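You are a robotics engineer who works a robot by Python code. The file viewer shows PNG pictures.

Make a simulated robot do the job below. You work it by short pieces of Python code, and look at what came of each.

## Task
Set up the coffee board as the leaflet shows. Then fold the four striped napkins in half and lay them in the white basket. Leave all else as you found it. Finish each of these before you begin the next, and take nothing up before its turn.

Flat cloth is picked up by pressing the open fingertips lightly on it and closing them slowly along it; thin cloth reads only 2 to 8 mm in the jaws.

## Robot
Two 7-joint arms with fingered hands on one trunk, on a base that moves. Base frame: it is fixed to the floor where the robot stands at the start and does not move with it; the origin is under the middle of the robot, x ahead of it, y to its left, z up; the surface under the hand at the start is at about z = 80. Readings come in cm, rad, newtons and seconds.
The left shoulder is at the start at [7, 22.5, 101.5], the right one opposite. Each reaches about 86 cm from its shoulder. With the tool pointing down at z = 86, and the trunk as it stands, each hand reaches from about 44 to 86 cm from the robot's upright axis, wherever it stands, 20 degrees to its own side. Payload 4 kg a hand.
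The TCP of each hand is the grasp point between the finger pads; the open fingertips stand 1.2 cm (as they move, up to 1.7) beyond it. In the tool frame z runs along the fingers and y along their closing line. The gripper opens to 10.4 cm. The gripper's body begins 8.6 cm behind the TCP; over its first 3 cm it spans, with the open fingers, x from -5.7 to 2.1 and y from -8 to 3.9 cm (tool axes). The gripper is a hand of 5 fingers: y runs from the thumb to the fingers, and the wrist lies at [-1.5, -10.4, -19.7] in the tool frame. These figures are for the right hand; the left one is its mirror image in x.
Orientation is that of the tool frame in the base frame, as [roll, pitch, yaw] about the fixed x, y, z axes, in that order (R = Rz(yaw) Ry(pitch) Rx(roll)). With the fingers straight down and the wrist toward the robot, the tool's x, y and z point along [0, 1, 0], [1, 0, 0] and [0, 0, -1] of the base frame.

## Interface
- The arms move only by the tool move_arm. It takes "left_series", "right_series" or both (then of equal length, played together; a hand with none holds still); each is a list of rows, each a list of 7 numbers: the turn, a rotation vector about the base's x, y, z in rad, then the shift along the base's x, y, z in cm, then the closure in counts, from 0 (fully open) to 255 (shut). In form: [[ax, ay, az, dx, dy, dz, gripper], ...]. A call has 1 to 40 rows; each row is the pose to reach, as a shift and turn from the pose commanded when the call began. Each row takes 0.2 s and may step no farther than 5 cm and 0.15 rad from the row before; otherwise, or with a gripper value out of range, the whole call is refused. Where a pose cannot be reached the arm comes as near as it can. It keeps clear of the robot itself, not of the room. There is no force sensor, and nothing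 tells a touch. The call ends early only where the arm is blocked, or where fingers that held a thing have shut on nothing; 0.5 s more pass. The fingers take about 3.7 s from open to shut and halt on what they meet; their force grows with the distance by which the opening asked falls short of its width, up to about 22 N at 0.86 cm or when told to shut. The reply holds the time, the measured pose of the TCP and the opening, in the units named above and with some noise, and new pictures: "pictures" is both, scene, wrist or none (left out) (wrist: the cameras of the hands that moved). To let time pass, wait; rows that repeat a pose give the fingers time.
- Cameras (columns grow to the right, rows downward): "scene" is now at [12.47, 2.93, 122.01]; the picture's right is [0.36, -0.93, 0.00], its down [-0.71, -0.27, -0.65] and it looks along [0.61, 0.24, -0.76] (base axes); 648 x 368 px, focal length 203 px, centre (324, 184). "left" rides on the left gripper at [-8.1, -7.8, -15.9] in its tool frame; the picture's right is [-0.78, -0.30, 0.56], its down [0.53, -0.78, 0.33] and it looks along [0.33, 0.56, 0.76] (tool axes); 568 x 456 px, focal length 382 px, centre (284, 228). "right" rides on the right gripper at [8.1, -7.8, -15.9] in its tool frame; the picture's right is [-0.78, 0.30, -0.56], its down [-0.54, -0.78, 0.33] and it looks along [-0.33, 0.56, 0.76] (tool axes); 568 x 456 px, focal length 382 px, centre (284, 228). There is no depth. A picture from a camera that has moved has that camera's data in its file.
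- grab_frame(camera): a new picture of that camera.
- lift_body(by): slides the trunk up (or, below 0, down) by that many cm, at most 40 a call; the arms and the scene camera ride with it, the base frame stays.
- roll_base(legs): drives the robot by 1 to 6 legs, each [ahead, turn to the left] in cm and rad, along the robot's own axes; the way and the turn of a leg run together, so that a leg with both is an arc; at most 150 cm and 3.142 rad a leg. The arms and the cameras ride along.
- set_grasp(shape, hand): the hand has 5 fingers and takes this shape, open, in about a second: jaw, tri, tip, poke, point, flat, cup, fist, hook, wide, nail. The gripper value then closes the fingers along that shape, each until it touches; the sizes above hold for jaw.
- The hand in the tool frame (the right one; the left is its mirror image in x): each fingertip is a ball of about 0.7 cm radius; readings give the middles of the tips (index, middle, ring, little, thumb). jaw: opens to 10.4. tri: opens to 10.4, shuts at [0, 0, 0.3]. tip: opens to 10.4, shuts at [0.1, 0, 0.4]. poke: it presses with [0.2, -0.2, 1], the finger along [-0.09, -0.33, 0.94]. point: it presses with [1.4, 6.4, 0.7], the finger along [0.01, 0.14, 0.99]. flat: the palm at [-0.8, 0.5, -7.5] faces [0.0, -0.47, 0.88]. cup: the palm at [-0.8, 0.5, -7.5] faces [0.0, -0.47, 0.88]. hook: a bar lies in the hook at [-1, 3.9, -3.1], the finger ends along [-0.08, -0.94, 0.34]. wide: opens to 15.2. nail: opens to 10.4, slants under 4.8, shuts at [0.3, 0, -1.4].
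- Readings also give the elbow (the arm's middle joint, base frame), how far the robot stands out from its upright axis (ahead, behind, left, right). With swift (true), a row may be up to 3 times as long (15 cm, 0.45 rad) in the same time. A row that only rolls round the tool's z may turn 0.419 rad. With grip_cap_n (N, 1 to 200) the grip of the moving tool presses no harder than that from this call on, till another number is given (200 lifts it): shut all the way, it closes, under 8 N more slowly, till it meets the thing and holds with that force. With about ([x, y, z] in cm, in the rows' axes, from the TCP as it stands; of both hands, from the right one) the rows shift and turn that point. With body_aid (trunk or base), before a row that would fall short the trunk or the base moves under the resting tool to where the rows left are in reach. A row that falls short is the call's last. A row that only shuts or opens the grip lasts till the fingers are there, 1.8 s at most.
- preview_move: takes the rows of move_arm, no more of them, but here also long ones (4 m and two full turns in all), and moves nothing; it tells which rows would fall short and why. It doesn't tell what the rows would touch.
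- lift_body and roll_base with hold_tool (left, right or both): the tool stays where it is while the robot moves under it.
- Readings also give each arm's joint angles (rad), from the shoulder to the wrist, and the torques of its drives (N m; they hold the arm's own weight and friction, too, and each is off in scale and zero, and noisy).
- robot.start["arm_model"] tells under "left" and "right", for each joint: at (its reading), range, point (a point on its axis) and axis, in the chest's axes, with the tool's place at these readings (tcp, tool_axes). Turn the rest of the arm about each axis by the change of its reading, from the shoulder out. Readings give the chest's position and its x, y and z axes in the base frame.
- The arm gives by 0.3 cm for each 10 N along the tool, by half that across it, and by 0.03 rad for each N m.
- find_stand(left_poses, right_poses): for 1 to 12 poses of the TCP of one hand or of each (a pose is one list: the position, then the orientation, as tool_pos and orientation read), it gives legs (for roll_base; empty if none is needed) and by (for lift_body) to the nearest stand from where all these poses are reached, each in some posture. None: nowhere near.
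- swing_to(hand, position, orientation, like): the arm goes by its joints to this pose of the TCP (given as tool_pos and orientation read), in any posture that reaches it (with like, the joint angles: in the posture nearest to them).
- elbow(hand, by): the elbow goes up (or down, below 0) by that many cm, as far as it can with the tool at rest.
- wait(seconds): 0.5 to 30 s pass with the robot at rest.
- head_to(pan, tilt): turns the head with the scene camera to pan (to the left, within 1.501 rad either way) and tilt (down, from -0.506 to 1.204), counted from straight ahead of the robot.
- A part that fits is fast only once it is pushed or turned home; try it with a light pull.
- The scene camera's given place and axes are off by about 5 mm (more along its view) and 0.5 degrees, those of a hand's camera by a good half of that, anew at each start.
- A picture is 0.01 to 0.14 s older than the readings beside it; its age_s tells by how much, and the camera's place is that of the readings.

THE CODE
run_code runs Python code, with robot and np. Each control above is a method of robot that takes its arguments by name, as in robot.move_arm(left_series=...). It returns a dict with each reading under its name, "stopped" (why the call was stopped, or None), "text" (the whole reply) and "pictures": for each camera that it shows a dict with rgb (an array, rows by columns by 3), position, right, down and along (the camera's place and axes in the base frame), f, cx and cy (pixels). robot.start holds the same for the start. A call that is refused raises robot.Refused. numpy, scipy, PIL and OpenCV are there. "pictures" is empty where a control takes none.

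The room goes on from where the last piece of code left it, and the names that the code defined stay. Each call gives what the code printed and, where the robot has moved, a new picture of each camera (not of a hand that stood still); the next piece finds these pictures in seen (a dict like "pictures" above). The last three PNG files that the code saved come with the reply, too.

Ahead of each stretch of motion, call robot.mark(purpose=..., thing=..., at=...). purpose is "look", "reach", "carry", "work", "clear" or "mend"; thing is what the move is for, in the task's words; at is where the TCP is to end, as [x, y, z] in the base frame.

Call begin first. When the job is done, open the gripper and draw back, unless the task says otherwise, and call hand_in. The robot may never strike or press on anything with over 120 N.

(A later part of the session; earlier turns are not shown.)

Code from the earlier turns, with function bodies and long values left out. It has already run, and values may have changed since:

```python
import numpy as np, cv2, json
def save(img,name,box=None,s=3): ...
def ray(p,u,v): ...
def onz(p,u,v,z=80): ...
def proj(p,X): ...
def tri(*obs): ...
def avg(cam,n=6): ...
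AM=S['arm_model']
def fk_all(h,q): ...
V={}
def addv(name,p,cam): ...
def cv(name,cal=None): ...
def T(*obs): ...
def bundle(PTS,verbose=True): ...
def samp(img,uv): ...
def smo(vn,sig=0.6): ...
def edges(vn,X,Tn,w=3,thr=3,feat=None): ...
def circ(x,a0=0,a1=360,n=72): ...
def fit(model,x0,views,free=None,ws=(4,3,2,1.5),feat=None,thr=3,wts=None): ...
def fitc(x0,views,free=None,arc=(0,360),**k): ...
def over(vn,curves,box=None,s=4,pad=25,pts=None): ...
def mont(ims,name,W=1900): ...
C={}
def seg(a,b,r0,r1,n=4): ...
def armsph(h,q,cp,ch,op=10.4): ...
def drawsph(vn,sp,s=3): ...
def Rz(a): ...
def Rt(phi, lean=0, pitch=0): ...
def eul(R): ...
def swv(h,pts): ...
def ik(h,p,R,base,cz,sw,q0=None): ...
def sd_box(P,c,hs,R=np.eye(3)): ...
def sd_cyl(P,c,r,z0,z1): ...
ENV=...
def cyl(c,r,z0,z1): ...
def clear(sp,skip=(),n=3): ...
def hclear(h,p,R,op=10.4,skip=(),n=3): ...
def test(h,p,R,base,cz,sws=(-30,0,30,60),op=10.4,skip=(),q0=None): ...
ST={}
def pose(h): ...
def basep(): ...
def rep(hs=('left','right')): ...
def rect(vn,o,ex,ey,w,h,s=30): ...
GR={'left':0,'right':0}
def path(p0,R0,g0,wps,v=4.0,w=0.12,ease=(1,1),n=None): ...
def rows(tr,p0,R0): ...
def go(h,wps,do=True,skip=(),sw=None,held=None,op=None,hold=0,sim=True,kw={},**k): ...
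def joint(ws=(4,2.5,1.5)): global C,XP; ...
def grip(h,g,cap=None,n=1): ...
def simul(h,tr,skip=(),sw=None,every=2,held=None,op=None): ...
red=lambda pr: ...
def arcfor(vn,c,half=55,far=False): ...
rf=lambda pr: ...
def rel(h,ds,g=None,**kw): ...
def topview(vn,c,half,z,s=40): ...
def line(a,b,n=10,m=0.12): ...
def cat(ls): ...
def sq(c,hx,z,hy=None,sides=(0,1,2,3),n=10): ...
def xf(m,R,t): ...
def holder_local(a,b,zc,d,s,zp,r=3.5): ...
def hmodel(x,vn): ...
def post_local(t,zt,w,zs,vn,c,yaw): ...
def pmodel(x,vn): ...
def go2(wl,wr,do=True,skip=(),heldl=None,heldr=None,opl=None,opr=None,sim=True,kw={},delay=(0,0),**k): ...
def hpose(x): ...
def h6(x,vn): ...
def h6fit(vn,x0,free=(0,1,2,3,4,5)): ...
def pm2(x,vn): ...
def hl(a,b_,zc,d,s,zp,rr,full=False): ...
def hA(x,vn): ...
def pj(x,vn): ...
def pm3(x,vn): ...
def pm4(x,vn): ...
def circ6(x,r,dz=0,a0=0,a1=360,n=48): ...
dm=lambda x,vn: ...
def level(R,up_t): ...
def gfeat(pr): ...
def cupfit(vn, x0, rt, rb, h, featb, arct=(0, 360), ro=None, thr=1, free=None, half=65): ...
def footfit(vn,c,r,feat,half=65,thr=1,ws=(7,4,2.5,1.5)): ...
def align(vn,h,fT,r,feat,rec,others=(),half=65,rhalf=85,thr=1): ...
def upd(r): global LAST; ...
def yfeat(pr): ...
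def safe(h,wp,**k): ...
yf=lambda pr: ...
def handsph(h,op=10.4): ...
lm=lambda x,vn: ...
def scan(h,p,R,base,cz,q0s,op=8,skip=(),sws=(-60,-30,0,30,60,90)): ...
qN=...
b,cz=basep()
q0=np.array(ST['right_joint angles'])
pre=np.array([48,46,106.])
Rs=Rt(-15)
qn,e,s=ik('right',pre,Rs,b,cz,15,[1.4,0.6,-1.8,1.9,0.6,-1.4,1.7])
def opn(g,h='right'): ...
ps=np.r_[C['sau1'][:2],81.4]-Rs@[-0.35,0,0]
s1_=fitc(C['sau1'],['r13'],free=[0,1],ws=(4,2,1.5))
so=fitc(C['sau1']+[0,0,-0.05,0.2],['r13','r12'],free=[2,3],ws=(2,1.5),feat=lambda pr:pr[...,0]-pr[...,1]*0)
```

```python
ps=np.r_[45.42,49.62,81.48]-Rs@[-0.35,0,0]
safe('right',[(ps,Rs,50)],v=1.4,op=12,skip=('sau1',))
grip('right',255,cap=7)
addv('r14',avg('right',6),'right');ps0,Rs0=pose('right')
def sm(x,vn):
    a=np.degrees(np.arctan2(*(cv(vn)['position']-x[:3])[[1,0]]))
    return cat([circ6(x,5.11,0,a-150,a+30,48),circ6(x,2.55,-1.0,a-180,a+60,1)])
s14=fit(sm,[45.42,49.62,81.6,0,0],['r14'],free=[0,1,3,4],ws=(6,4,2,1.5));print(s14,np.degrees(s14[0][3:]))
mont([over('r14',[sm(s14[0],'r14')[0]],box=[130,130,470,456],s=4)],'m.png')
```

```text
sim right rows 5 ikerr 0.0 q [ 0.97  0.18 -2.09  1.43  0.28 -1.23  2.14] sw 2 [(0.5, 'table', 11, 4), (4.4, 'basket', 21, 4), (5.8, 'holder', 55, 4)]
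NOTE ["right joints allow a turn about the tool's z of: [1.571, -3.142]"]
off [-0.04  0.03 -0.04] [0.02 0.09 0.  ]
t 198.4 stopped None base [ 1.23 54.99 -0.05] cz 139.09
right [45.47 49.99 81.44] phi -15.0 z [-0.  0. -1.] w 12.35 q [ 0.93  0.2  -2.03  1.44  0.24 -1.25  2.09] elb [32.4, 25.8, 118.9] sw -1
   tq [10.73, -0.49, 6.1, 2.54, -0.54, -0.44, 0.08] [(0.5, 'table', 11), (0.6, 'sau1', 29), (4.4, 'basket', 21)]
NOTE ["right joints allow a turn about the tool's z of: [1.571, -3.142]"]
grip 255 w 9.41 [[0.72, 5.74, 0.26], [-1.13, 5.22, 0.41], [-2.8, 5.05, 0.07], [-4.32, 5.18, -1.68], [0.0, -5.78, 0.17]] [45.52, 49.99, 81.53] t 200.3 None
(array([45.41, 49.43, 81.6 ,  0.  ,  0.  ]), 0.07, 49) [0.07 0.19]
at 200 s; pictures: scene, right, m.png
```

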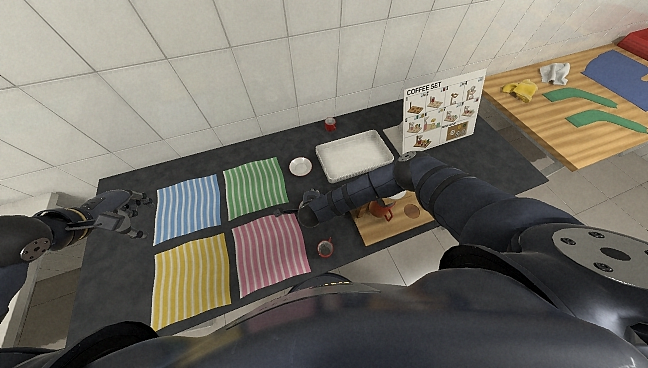

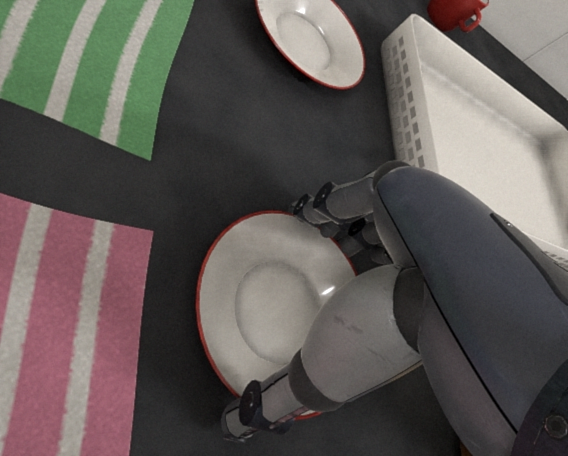

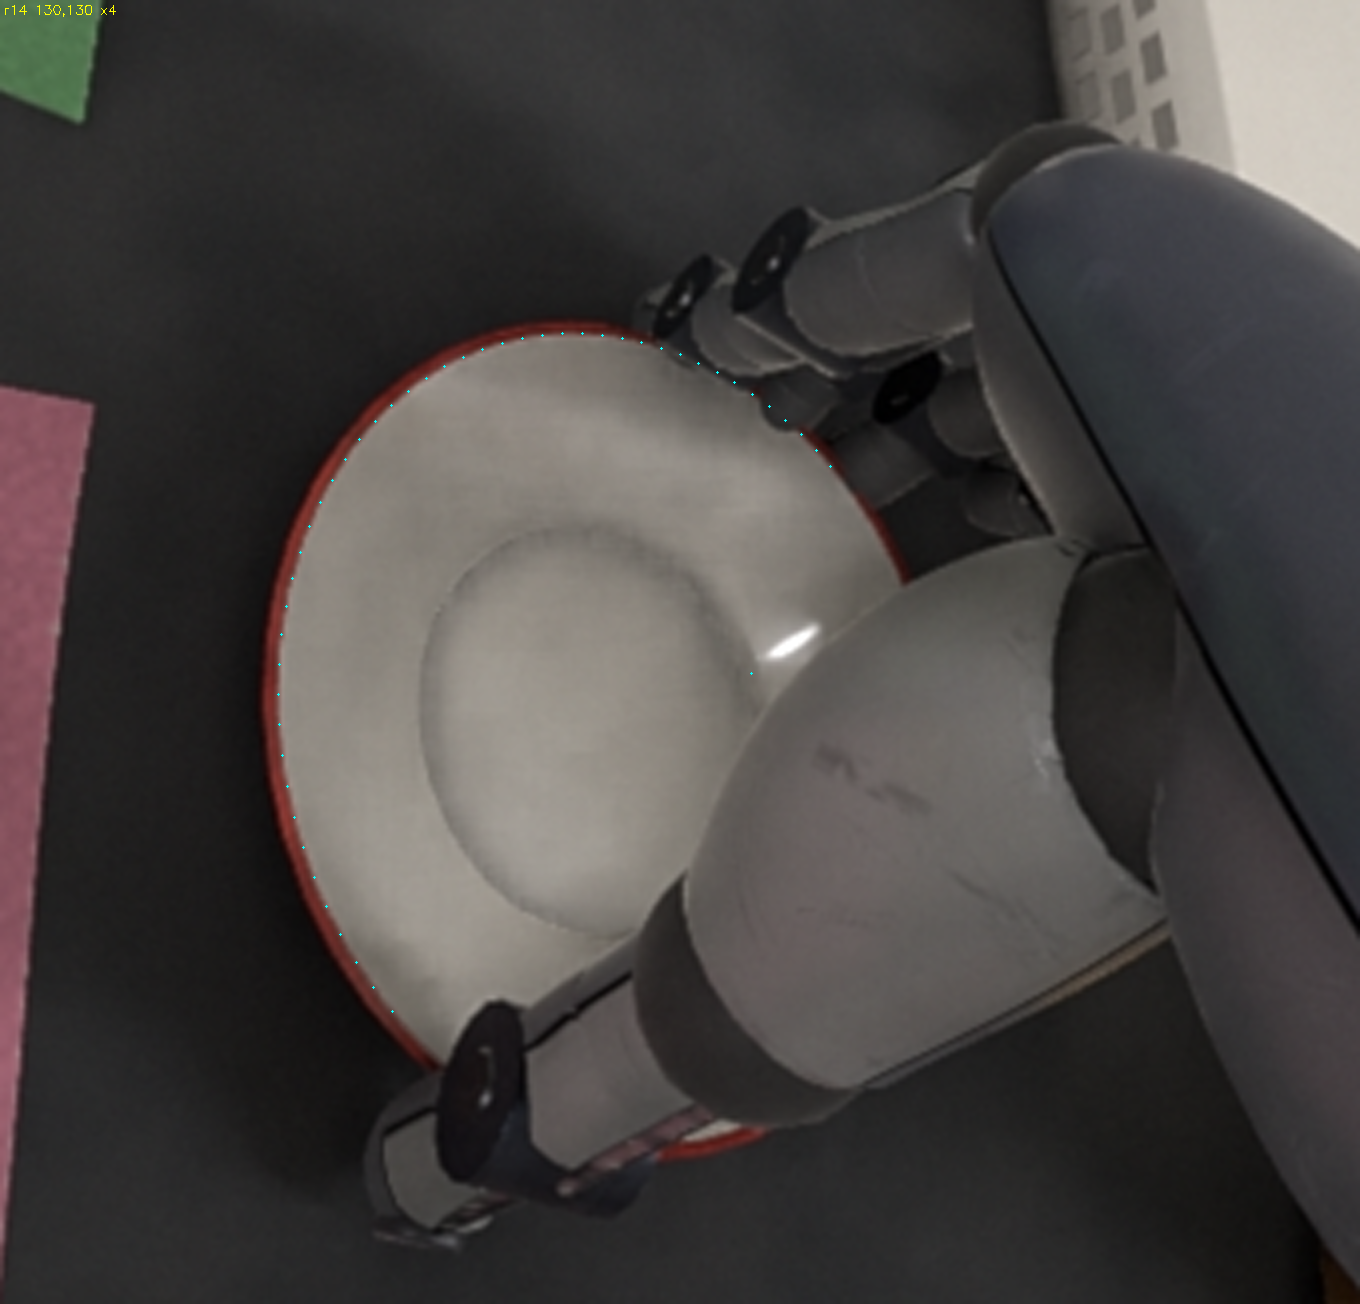

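```python
import inspect
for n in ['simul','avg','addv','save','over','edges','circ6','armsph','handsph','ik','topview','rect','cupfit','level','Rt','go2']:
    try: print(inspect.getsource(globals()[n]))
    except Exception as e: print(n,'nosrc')
rep()
ps=avg('scene',4); pr=avg('right',4)
print(type(ps))
```

```text
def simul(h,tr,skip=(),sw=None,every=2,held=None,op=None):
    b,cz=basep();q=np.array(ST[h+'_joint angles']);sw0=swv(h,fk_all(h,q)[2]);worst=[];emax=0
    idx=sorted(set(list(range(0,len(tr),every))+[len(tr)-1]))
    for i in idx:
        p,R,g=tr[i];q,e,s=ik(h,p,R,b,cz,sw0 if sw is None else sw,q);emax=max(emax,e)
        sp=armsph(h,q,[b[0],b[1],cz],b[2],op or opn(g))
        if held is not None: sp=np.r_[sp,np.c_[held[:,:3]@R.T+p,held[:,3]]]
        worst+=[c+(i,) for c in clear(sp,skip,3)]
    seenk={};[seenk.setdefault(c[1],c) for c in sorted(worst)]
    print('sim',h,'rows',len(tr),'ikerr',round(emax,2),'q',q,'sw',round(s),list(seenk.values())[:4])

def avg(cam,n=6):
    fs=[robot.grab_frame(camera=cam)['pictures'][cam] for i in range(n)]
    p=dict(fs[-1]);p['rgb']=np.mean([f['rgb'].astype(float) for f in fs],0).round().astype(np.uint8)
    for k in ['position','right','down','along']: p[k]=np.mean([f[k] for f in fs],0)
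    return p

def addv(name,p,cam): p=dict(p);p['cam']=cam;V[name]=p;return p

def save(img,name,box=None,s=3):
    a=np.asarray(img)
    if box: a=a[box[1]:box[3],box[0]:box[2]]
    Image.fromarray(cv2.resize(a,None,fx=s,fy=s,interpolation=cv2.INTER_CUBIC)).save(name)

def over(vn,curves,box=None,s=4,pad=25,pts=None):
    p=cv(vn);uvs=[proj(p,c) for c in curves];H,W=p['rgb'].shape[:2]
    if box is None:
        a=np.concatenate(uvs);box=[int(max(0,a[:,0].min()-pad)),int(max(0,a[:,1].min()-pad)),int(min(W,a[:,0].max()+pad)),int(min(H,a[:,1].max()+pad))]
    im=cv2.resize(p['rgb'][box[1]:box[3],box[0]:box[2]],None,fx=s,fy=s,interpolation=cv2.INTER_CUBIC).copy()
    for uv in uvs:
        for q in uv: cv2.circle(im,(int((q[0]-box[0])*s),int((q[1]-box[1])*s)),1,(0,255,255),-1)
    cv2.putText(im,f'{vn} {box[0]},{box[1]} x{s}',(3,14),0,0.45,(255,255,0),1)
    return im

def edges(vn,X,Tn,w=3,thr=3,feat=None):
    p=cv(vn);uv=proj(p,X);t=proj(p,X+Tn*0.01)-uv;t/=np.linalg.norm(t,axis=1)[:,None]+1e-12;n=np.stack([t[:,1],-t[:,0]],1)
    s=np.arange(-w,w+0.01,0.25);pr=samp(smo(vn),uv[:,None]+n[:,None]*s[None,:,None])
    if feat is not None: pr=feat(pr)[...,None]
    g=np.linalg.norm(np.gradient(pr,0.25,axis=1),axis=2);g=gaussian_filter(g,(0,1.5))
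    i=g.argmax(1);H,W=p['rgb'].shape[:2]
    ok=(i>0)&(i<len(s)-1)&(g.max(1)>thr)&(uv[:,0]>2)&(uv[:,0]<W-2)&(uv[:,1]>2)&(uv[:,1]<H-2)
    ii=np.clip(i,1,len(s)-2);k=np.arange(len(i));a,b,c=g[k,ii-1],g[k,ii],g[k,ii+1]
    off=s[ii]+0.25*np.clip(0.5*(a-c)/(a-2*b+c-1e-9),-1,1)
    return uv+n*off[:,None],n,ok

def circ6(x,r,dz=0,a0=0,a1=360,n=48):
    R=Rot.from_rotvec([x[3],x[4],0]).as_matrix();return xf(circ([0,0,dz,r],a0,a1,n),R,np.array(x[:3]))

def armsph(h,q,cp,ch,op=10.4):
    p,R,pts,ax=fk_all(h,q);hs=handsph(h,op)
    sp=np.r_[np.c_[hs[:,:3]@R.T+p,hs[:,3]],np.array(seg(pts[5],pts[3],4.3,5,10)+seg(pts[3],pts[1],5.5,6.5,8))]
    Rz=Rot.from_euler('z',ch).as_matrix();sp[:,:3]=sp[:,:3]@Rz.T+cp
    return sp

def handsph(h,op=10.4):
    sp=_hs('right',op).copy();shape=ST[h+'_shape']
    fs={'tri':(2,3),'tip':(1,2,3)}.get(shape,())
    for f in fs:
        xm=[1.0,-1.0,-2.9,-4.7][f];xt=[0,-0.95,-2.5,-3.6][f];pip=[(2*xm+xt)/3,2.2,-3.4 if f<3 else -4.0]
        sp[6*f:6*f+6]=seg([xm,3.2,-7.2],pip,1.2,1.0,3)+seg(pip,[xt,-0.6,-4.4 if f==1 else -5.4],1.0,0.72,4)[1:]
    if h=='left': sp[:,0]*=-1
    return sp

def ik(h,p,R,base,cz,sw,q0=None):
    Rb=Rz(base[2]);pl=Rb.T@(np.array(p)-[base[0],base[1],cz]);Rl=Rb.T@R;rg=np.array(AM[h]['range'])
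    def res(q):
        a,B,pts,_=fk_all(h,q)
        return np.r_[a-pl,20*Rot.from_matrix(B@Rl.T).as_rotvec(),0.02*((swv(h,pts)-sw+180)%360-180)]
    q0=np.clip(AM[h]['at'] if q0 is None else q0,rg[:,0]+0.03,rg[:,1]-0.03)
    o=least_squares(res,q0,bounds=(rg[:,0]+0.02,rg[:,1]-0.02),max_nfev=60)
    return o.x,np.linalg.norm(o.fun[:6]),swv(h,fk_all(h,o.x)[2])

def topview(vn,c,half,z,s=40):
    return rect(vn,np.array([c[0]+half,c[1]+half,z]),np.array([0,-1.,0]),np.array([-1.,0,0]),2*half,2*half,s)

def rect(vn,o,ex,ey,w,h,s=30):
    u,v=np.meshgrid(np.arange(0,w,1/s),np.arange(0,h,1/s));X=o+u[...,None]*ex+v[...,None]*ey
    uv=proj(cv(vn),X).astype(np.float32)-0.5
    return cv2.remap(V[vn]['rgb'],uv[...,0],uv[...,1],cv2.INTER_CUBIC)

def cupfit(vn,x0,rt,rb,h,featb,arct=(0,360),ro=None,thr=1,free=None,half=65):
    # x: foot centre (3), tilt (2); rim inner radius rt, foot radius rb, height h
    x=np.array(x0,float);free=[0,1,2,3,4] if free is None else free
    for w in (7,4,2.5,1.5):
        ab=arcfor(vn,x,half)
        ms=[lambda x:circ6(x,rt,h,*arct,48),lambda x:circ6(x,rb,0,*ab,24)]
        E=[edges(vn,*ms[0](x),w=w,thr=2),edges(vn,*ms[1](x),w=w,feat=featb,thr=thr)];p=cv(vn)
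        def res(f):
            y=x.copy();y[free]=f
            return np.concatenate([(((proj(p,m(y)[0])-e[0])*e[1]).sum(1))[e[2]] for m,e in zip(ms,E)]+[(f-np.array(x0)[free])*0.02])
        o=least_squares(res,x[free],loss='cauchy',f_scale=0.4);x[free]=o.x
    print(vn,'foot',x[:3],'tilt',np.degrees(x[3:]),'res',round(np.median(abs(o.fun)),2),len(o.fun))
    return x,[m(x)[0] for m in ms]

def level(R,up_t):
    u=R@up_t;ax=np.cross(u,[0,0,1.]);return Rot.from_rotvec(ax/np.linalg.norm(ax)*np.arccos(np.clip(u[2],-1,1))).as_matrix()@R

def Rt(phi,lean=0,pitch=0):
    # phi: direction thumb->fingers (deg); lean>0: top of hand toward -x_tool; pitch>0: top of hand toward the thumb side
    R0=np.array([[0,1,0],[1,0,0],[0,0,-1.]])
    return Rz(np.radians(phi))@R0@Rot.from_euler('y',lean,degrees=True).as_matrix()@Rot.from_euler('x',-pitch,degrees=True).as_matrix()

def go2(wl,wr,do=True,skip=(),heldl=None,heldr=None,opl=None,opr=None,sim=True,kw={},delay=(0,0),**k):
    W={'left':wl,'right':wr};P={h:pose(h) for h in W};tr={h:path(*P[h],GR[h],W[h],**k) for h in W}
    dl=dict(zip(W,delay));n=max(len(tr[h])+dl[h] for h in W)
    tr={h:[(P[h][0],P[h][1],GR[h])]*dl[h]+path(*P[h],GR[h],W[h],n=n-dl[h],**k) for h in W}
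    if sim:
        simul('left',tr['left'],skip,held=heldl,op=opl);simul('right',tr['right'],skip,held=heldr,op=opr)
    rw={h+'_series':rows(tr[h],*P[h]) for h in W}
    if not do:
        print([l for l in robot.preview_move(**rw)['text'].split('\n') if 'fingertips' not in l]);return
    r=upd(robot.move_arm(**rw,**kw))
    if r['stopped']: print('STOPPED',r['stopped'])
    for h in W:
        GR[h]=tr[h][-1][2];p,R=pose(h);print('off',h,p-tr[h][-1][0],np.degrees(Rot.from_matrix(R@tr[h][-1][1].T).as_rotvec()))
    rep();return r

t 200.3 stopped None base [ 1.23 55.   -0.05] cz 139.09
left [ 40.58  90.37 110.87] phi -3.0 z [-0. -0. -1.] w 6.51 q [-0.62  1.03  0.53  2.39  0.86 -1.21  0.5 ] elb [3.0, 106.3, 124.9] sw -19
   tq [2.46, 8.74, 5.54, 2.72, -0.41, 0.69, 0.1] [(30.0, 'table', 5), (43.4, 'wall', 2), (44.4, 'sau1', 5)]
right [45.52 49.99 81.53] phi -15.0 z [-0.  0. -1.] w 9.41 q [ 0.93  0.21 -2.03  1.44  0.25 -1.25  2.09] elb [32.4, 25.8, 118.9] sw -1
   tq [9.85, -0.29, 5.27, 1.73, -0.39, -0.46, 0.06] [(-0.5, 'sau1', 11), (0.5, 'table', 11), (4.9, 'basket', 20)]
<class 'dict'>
at 200 s; pictures: none, as the robot has not moved
```

```python
save(pr['rgb'],'r.png',s=2); save(ps['rgb'],'s.png',s=3)
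print(ST['right_fingertips'])
ENV.pop('sau1')
p0,R0=pose('right')
cT=R0.T@(np.array(s14[:3])-p0) if not isinstance(s14,tuple) else None
print(s14,cT)
b,cz=basep()
qN=np.array(ST['right_joint angles'])
for base in [b,np.array([1.23,30,-0.05]),np.array([3,35,-0.5]),np.array([3,40,-0.6])]:
  for phi in [62,45,30]:
    R=Rt(phi);p=np.array([33.79,10.47,82.95])-R@cT
    print(base,phi,p);scan('right',p,R,base,cz,[qN],op=11.5)
```

```text
[[0.72, 5.74, 0.26], [-1.13, 5.22, 0.41], [-2.8, 5.05, 0.07], [-4.32, 5.18, -1.68], [0.0, -5.78, 0.17]]
(array([45.41, 49.43, 81.6 ,  0.  ,  0.  ]), 0.07, 49) None
Traceback (most recent call last):
  File "code87", line 11, in <module>
    R=Rt(phi);p=np.array([33.79,10.47,82.95])-R@cT
                                              ~^~~
ValueError: matmul: Input operand 1 does not have enough dimensions (has 0, gufunc core with signature (n?,k),(k,m?)->(n?,m?) requires 1)
at 200 s; pictures: r.png, s.png
```

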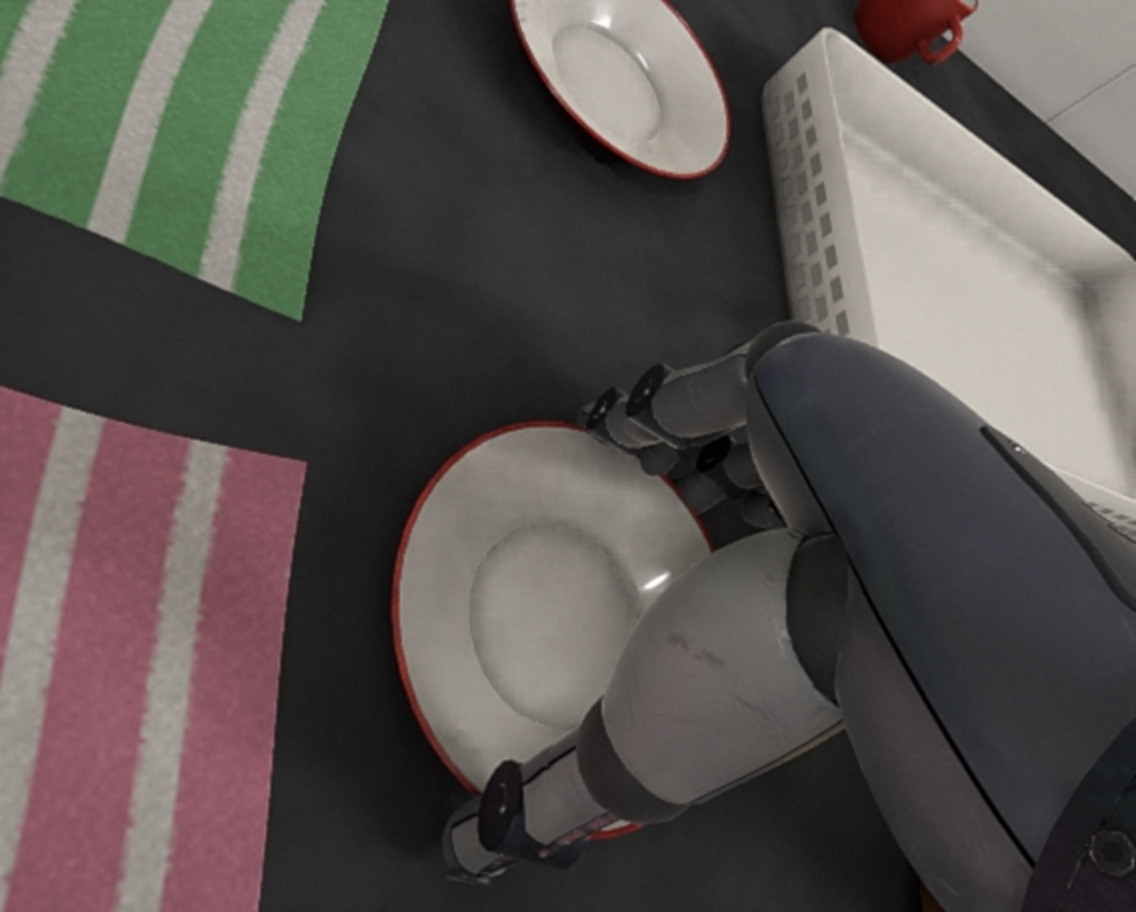

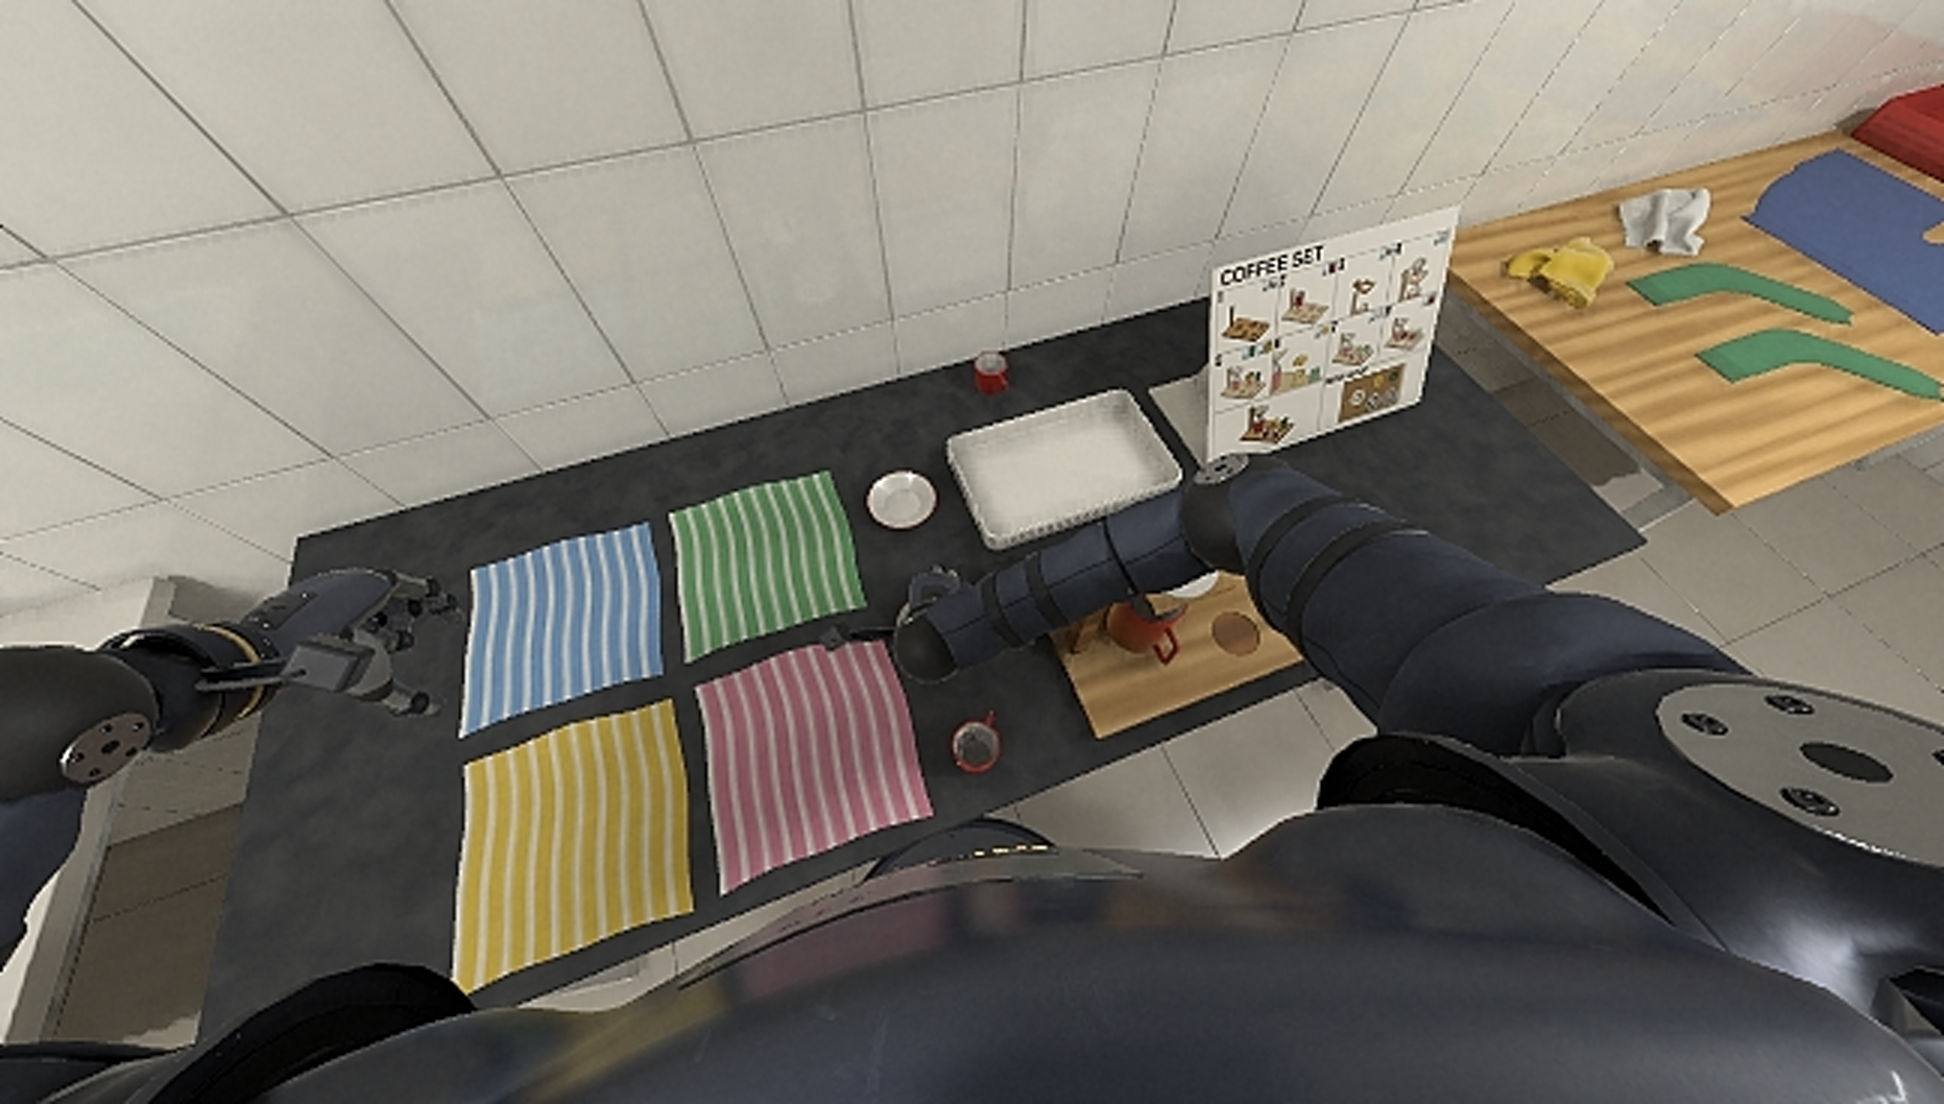

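```python
cT=R0.T@(np.array(s14[0][:3])-p0);print(cT)
for base in [b]:
  for phi in [75,62,45,30]:
    R=Rt(phi);p=np.array([33.79,10.47,82.95])-R@cT
    print(base,phi,p);scan('right',p,R,base,cz,[qN],op=11.5,sws=(-40,-20,0,20,40,60))
def sauS(cT):
    a=np.linspace(0,2*np.pi,12,endpoint=False)
    return np.r_[np.c_[cT[0]+4.9*np.cos(a),cT[1]+4.9*np.sin(a),np.full(12,cT[2]+0.2),np.full(12,0.4)],[[cT[0],cT[1],cT[2]+0.6,1.0]]]
hs=sauS(cT)
RS1=Rt(62);pS1=np.array([33.79,10.47,82.95])-RS1@cT
wp=[(p0+[0,0,4],R0,None),(p0+[-3,-1,20],Rt(-5),None),([38,38,107],Rt(15),None),([35,22,107.5],Rt(42),None),(pS1+[-1,-1.5,20],Rt(60),None),(pS1+[0,0,5],RS1,None)]
go('right',wp,do=False,held=hs,op=10.6,skip=('table',))
```

```text
[-0.57  0.03 -0.07]
(1.23, 55.0, -0.05342398053732775) 75 [33.23 10.58 82.88]
   sw-40 [-0.09  0.6   0.2   1.23 -1.87  1.46  1.29] (1.8, 'pot', 8)
   sw-20 [-0.11  0.8  -0.08  1.23 -1.6   1.26  1.33] (1.8, 'pot', 8)
   sw0 [-0.03  0.98 -0.43  1.23 -1.3   1.05  1.3 ] (1.8, 'pot', 8)
   sw20 [ 0.22  1.14 -0.94  1.23 -0.96  0.86  1.19] (1.8, 'pot', 8)
   sw40 [ 0.7   1.19 -1.67  1.23 -0.53  0.72  0.98] (1.8, 'pot', 8)
   sw60 [ 1.13  1.1  -2.35  1.23 -0.    0.67  0.67] (1.8, 'pot', 8)
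(1.23, 55.0, -0.05342398053732775) 62 [33.27 10.7  82.88]
   sw-40 [-0.18  0.57  0.27  1.31 -1.86  1.34  1.47] (1.7, 'pot', 2)
   sw-20 [-0.21  0.77  0.01  1.31 -1.6   1.12  1.51] (1.7, 'pot', 2)
   sw0 [-0.16  0.98 -0.31  1.31 -1.32  0.91  1.48] (1.7, 'pot', 2)
   sw20 [ 0.06  1.15 -0.79  1.31 -0.96  0.71  1.35] (1.7, 'pot', 2)
   sw40 [ 0.58  1.23 -1.56  1.31 -0.46  0.57  1.07] (1.7, 'pot', 2)
   sw60 [ 1.1   1.16 -2.33  1.31  0.17  0.53  0.66] (1.7, 'pot', 2)
(1.23, 55.0, -0.05342398053732775) 45 [33.37 10.85 82.88]
   sw-40 [-0.27  0.52  0.33  1.42 -1.9   1.17  1.72] (0.5, 'yellowB', 20)
   sw-20 [-0.33  0.73  0.09  1.42 -1.67  0.94  1.78] (0.5, 'yellowB', 20)
   sw0 [-0.31  0.95 -0.2   1.42 -1.4   0.71  1.77] (0.5, 'yellowB', 20)
   sw20 [-0.14  1.15 -0.62  1.42 -1.02  0.49  1.62] (0.5, 'yellowB', 20)
   sw40 [ 0.41  1.28 -1.4   1.42 -0.34  0.34  1.17] (0.5, 'yellowB', 20)
   sw60 [ 1.07  1.21 -2.31  1.42  0.56  0.37  0.49] (0.5, 'yellowB', 20)
(1.23, 55.0, -0.05342398053732775) 30 [33.48 10.94 82.88]
   none
sim right rows 22 ikerr 0.02 q [-0.29  1.03 -0.14  1.48  1.78 -0.96 -1.53] sw -1 [(1.0, 'holder', 2, 18), (1.9, 'dripB', 2, 20), (1.9, 'pot', 2, 21), (3.3, 'yellowB', 74, 21)]
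every row is in reach
at 200 s; pictures: scene
```

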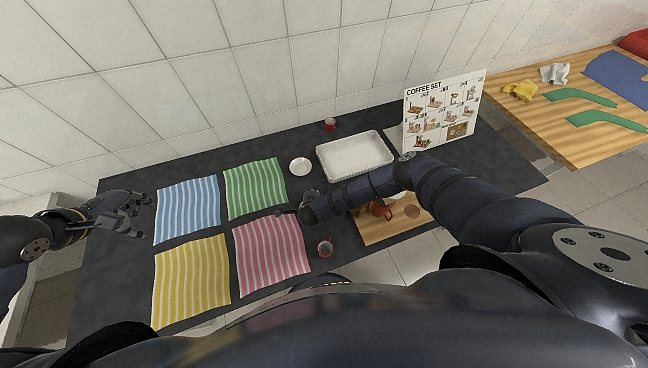

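```python
def jpath(h,wp,sw=None,held=None,op=None,skip=('table',),p0R0=None,q=None,base=None,cz=None,every=1,**k):
    P=p0R0 or pose(h);tr=path(*P,GR[h],wp,**k)
    b_,cz_=basep();b_=b_ if base is None else base;cz_=cz_ if cz is None else cz
    q=np.array(ST[h+'_joint angles']) if q is None else q;sw=swv(h,fk_all(h,q)[2]) if sw is None else sw
    for i,(p,R,g) in enumerate(tr):
        q,e,s=ik(h,p,R,b_,cz_,sw,q);sp=armsph(h,q,[b_[0],b_[1],cz_],b_[2],op or opn(g,h))
        if held is not None: sp=np.r_[sp,np.c_[held[:,:3]@R.T+p,held[:,3]]]
        if i%every==0 or i==len(tr)-1: print(i,p.round(1),round(np.degrees(np.arctan2(R[1,1],R[0,1]))),q,round(e,2),clear(sp,skip,2))
    return q
jpath('right',wp,held=hs,op=10.6)
print(np.array(AM['right']['range']))
```

```text
0 [45.5 50.  83.1] -15 [ 0.96  0.22 -2.02  1.5   0.26 -1.28  2.08] 0.0 [(5.2, 'basket', 22), (6.1, 'holder', 55)]
1 [45.5 50.  86.7] -15 [ 1.02  0.26 -2.    1.62  0.3  -1.35  2.06] 0.0 [(6.6, 'basket', 23), (8.2, 'holder', 55)]
2 [45.1 49.9 90.6] -14 [ 1.08  0.3  -1.97  1.75  0.34 -1.42  2.04] 0.0 [(8.9, 'basket', 17), (9.3, 'cup1', 30)]
3 [44.5 49.7 94.5] -12 [ 1.14  0.34 -1.95  1.88  0.38 -1.48  2.  ] 0.0 [(11.0, 'holder', 40), (11.2, 'cup1', 30)]
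4 [43.6 49.4 98.3] -9 [ 1.2   0.39 -1.92  2.01  0.42 -1.53  1.95] 0.0 [(10.2, 'holder', 75), (11.1, 'post', 75)]
5 [ 42.3  48.9 101.9] -4 [ 1.25  0.45 -1.88  2.14  0.45 -1.55  1.89] 0.0 [(9.3, 'holder', 75), (10.2, 'post', 75)]
6 [ 40.8  46.2 104.4] 1 [ 1.26  0.59 -1.85  2.28  0.44 -1.52  1.76] 0.0 [(7.0, 'holder', 75), (7.8, 'post', 75)]
7 [ 39.5  42.8 105.9] 7 [ 1.24  0.77 -1.8   2.39  0.42 -1.43  1.6 ] 0.0 [(5.1, 'holder', 75), (5.6, 'post', 75)]
8 [ 38.3  39.2 106.9] 13 [ 1.17  0.98 -1.71  2.47  0.42 -1.29  1.38] 0.0 [(4.7, 'post', 76), (4.8, 'holder', 76)]
9 [ 37.4  35.4 107.2] 20 [ 0.95  1.19 -1.47  2.49  0.49 -1.11  1.08] 0.0 [(4.2, 'holder', 81), (4.2, 'post', 81)]
10 [ 36.6  31.5 107.3] 26 [ 0.44  1.33 -0.91  2.47  0.67 -0.94  0.72] 0.0 [(4.1, 'post', 81), (4.3, 'holder', 81)]
11 [ 36.   27.6 107.4] 33 [-0.27  1.35 -0.14  2.41  0.94 -0.84  0.3 ] 0.0 [(4.5, 'holder', 81), (5.0, 'post', 5)]
12 [ 35.3  23.7 107.5] 39 [-0.68  1.3   0.33  2.32  1.24 -0.81 -0.13] 0.0 [(5.0, 'holder', 5), (5.5, 'post', 5)]
13 [ 34.6  19.9 107.4] 45 [-0.85  1.25  0.55  2.22  1.5  -0.86 -0.5 ] 0.0 [(5.7, 'dripB', 81), (5.9, 'holder', 81)]
14 [ 33.8  16.1 106.7] 50 [-0.91  1.22  0.64  2.11  1.68 -0.93 -0.8 ] 0.0 [(5.4, 'dripB', 11), (5.4, 'holder', 81)]
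15 [ 33.   12.4 105.5] 55 [-0.9   1.19  0.64  1.97  1.8  -1.02 -1.05] 0.0 [(4.5, 'dripB', 5), (4.5, 'holder', 5)]
16 [ 32.3   9.3 103.3] 60 [-0.82  1.18  0.56  1.83  1.86 -1.1  -1.26] 0.0 [(3.4, 'holder', 5), (4.4, 'dripB', 5)]
17 [32.3  9.3 99.4] 61 [-0.67  1.15  0.37  1.76  1.83 -1.08 -1.35] 0.0 [(1.8, 'holder', 4), (3.3, 'dripB', 3)]
18 [32.5  9.5 95.5] 62 [-0.54  1.12  0.19  1.67  1.8  -1.04 -1.41] 0.0 [(1.0, 'holder', 2), (2.5, 'dripB', 2)]
19 [32.8 10.  91.6] 62 [-0.41  1.08  0.02  1.58  1.78 -1.   -1.47] 0.0 [(1.9, 'dripB', 2), (2.3, 'holder', 1)]
20 [33.1 10.5 88.9] 62 [-0.33  1.05 -0.09  1.51  1.78 -0.97 -1.51] 0.0 [(1.9, 'dripB', 2), (2.2, 'pot', 2)]
21 [33.3 10.7 87.9] 62 [-0.29  1.03 -0.14  1.48  1.78 -0.96 -1.53] 0.0 [(1.9, 'pot', 2), (2.5, 'dripB', 2)]
[[-1.15  2.97]
 [-0.4   2.57]
 [-2.57  2.57]
 [ 0.03  2.51]
 [-2.86  2.86]
 [-2.01  2.01]
 [-3.    3.  ]]
at 200 s; pictures: none, as the robot has not moved
```

```python
wp=[(p0+[0,0,5],R0,None),([47.5,48,96],Rt(-8),None),([51,37,103],Rt(8),None),([51,21,104],Rt(30),None),([42,7,102],Rt(52),None),([33,6.5,95],Rt(62),None),(pS1+[0,-0.3,4],RS1,None)]
jpath('right',wp,held=hs,op=10.6)
robot.mark(purpose='carry',thing='first saucer',at=list(map(float,pS1)))
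go('right',[(p0+[0,0,5],R0,None)],v=2.0,ease=(1,1),sim=False)
print(ST['right_gripper_width'],ST['right_fingertips'])
addv('r15',avg('right',5),'right')
p,R=pose('right');c=p+R@cT
f=fit(sm,np.r_[c,0,0],['r15'],free=[0,1,2,3,4],ws=(6,4,2,1.5));print(f,c,np.degrees(f[0][3:]))
f=fit(sm,np.r_[c,0,0],['r15'],free=[0,1,3,4],ws=(6,4,2,1.5));print(f,c,np.degrees(f[0][3:]))
mont([over('r15',[sm(f[0],'r15')[0]],s=4)],'m.png')
```

```text
0 [45.5 50.  83.1] -15 [ 0.96  0.22 -2.02  1.5   0.26 -1.28  2.08] 0.0 [(5.2, 'basket', 22), (6.1, 'holder', 55)]
1 [45.5 50.  86.6] -15 [ 1.02  0.26 -2.    1.62  0.3  -1.35  2.07] 0.0 [(6.6, 'basket', 23), (8.2, 'holder', 55)]
2 [46.  49.6 90.5] -13 [ 1.08  0.31 -1.96  1.73  0.34 -1.4   2.01] 0.0 [(8.4, 'basket', 17), (9.9, 'cup1', 30)]
3 [46.9 48.7 94.2] -10 [ 1.13  0.38 -1.9   1.83  0.37 -1.4   1.91] 0.0 [(10.8, 'basket', 17), (10.8, 'holder', 42)]
4 [48.1 47.  97.5] -6 [ 1.17  0.48 -1.84  1.91  0.4  -1.37  1.77] 0.0 [(9.9, 'holder', 76), (10.8, 'post', 76)]
5 [ 49.4  44.2 100. ] -2 [ 1.18  0.6  -1.77  1.97  0.43 -1.3   1.61] 0.0 [(8.8, 'holder', 76), (9.8, 'post', 76)]
6 [ 50.4  40.9 101.8] 3 [ 1.18  0.72 -1.69  2.    0.48 -1.2   1.44] 0.0 [(7.5, 'holder', 77), (8.4, 'post', 77)]
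7 [ 51.   37.2 103. ] 8 [ 1.15  0.85 -1.61  2.01  0.55 -1.08  1.23] 0.0 [(5.5, 'holder', 30), (6.3, 'post', 30)]
8 [ 51.   33.3 103.4] 13 [ 1.08  0.98 -1.51  2.01  0.64 -0.96  1.  ] 0.0 [(4.4, 'holder', 30), (5.6, 'post', 30)]
9 [ 51.   29.4 103.7] 18 [ 0.99  1.08 -1.38  1.97  0.78 -0.85  0.72] 0.0 [(3.4, 'holder', 30), (4.1, 'dripB', 30)]
10 [ 51.   25.5 103.9] 24 [ 0.89  1.16 -1.24  1.91  0.98 -0.77  0.4 ] 0.0 [(3.4, 'holder', 30), (3.5, 'dripB', 30)]
11 [ 51.   21.5 104. ] 29 [ 0.79  1.21 -1.1   1.83  1.23 -0.73  0.03] 0.0 [(3.5, 'holder', 30), (4.5, 'dripB', 30)]
12 [ 50.4  17.7 103.9] 35 [ 0.67  1.24 -0.95  1.73  1.47 -0.75 -0.32] 0.0 [(4.1, 'holder', 80), (5.0, 'dripB', 80)]
13 [ 48.9  14.1 103.6] 39 [ 0.51  1.27 -0.77  1.66  1.65 -0.8  -0.61] 0.0 [(3.9, 'holder', 69), (5.4, 'dripB', 69)]
14 [ 46.8  10.8 103.2] 44 [ 0.32  1.29 -0.56  1.6   1.78 -0.87 -0.86] 0.0 [(4.6, 'holder', 70), (6.1, 'dripB', 69)]
15 [ 44.1   8.  102.6] 49 [ 0.1   1.3  -0.34  1.55  1.87 -0.96 -1.07] 0.0 [(6.2, 'holder', 70), (6.8, 'dripB', 70)]
16 [ 40.6   6.9 101.5] 54 [-0.15  1.28 -0.09  1.56  1.9  -1.03 -1.23] 0.0 [(5.7, 'holder', 5), (6.7, 'dripB', 5)]
17 [37.2  6.7 99.6] 58 [-0.36  1.23  0.09  1.58  1.89 -1.07 -1.34] 0.0 [(5.0, 'holder', 3), (5.2, 'dripB', 3)]
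18 [34.1  6.5 97.2] 61 [-0.47  1.17  0.18  1.58  1.87 -1.1  -1.45] 0.0 [(4.2, 'holder', 2), (4.8, 'dripB', 2)]
19 [33.   6.7 93.6] 62 [-0.42  1.11  0.09  1.52  1.84 -1.08 -1.53] 0.0 [(4.2, 'holder', 2), (4.9, 'dripB', 2)]
20 [33.1  8.4 90.1] 62 [-0.34  1.06 -0.04  1.48  1.81 -1.02 -1.55] 0.0 [(3.3, 'dripB', 2), (4.4, 'pot', 3)]
21 [33.2  9.8 87.8] 62 [-0.29  1.03 -0.13  1.46  1.79 -0.97 -1.56] 0.0 [(2.7, 'pot', 2), (3.1, 'dripB', 2)]
22 [33.3 10.4 86.9] 62 [-0.27  1.02 -0.16  1.44  1.78 -0.96 -1.56] 0.0 [(2.1, 'pot', 2), (3.0, 'yellowB', 23)]
NOTE ["right joints allow a turn about the tool's z of: [1.92, -6.283]", 'stopped in row 5 (right hand): the held thing left the tool; the commanded pose is now the measured one']
STOPPED stopped in row 5 (right hand): the held thing left the tool; the commanded pose is now the measured one
off [-0.01 -0.08 -0.15] [-0.11  0.03  0.  ]
t 201.6 stopped stopped in row 5 (right hand): the held thing left the tool; the commanded pose is now the measured one base [ 1.24 55.   -0.05] cz 139.14
right [45.51 49.91 86.38] phi -15.0 z [-0.  0. -1.] w 8.51 q [ 1.01  0.26 -2.    1.61  0.3  -1.35  2.06] elb [33.6, 24.1, 121.3] sw -2
   tq [11.04, -0.05, 7.28, 2.42, -0.46, -0.4, 0.14] [(5.4, 'table', 11), (7.0, 'basket', 23), (8.0, 'holder', 55)]
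8.51 [[0.6, 4.93, 0.55], [-1.07, 4.4, 0.4], [-2.81, 4.7, -0.03], [-4.32, 4.83, -1.52], [-0.02, -4.61, 0.39]]
(array([46.57, 48.42, 83.3 ,  0.13, -0.49]), 0.15, 21) [45.4  49.35 86.45] [  7.68 -28.05]
(array([45.25, 49.34, 86.45, -0.04, -0.01]), 0.12, 15) [45.4  49.35 86.45] [-2.19 -0.79]
at 202 s; pictures: scene, right, m.png
```

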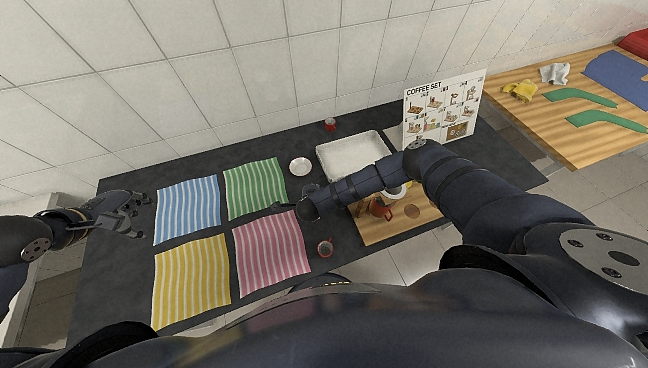

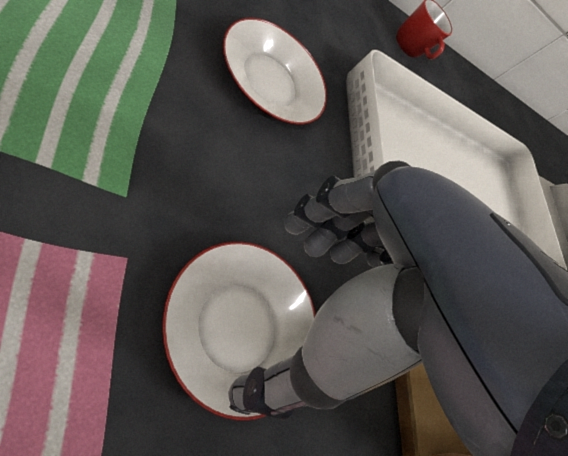

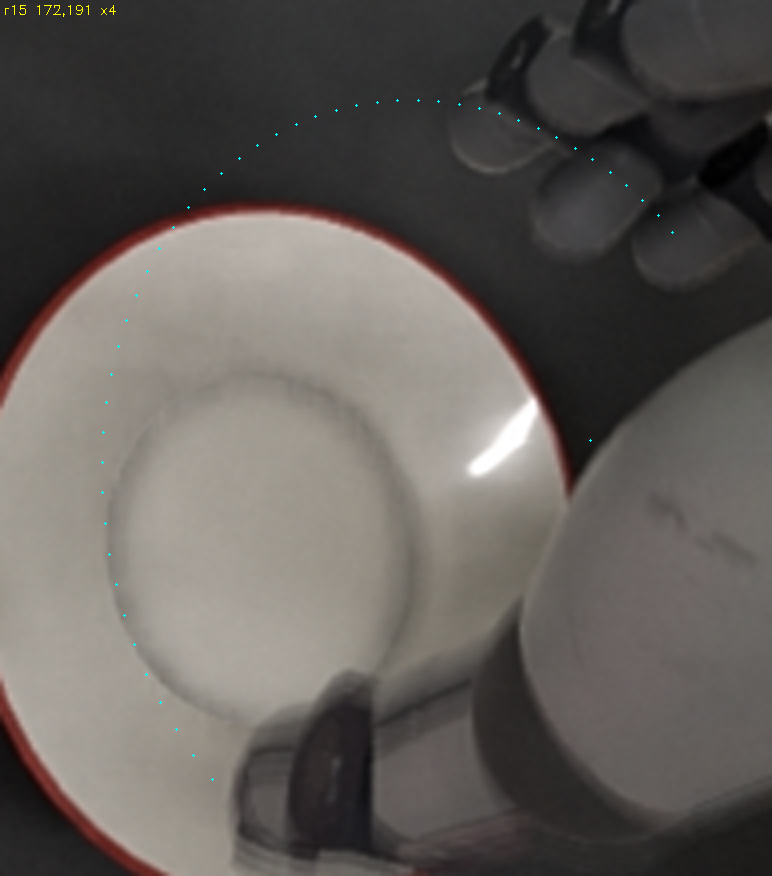

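```python
f=fit(sm,[45.41,49.43,81.6,0,0],['r15'],free=[0,1,3,4],ws=(12,8,4,2,1.5));print(f,np.degrees(f[0][3:]))
print(fitc(C['sau2'],['r15'],free=[0,1],ws=(4,2,1.5)))
save(V['r15']['rgb'],'a.png',box=(140,150,420,440),s=5)
save(V['r14']['rgb'],'b.png',box=(180,170,420,450),s=5)
save(V['r15']['rgb'],'c.png',box=(205,0,345,140),s=8)
print(LAST['text'] if isinstance(LAST,dict) and 'text' in LAST else LAST)
```

```text
(array([45.2 , 49.25, 81.6 ,  0.  ,  0.  ]), 0.08, 52) [0.14 0.04]
(array([66.98, 49.56, 81.71,  5.12]), 0.13, 70)
time_s: 201.6
left_tool_pos: [40.59, 90.37, 110.87]
left_orientation: [-3.14, 0.002, 1.518]
left_gripper_width: 6.51
left_shape: tip
left_fingertips: [[0.01, 3.73, 0.38], [0.79, -0.4, -4.78], [2.48, -0.69, -5.5], [3.55, -0.82, -6.18], [-0.07, -3.96, 0.31]]
left_joint angles: [-0.618, 1.03, 0.531, 2.391, 0.859, -1.206, 0.503]
left_joint torques: [2.24, 8.05, 5.68, 2.82, -0.37, 0.67, 0.08]
left_elbow: [3.0, 106.2, 125.0]
right_tool_pos: [45.51, 49.91, 86.38]
right_orientation: [-3.14, 0.0, 1.309]
right_gripper_width: 8.51
right_shape: wide
right_fingertips: [[0.6, 4.93, 0.55], [-1.07, 4.4, 0.4], [-2.81, 4.7, -0.03], [-4.32, 4.83, -1.52], [-0.02, -4.61, 0.39]]
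right_joint angles: [1.011, 0.258, -1.997, 1.607, 0.297, -1.349, 2.063]
right_joint torques: [11.04, -0.05, 7.28, 2.42, -0.46, -0.4, 0.14]
right_elbow: [33.6, 24.1, 121.3]
right joints allow a turn about the tool's z of: [1.92, -6.283]
trunk travel left (down, up): [-88.6, 5.4]
robot x, y, heading: [1.18, 55.17, -0.057]
stands out: [52.0, 27.0, 59.0, 36.0]
chest position: [1.24, 55.0, 139.14]
chest axes: [[0.9986, -0.0535, -0.0001], [0.0535, 0.9986, -0.0002], [0.0001, 0.0002, 1.0]]
head pan, tilt: [-0.201, 1.051]
stopped in row 5 (right hand): the held thing left the tool; the commanded pose is now the measured one
at 202 s; pictures: a.png, b.png, c.png
```

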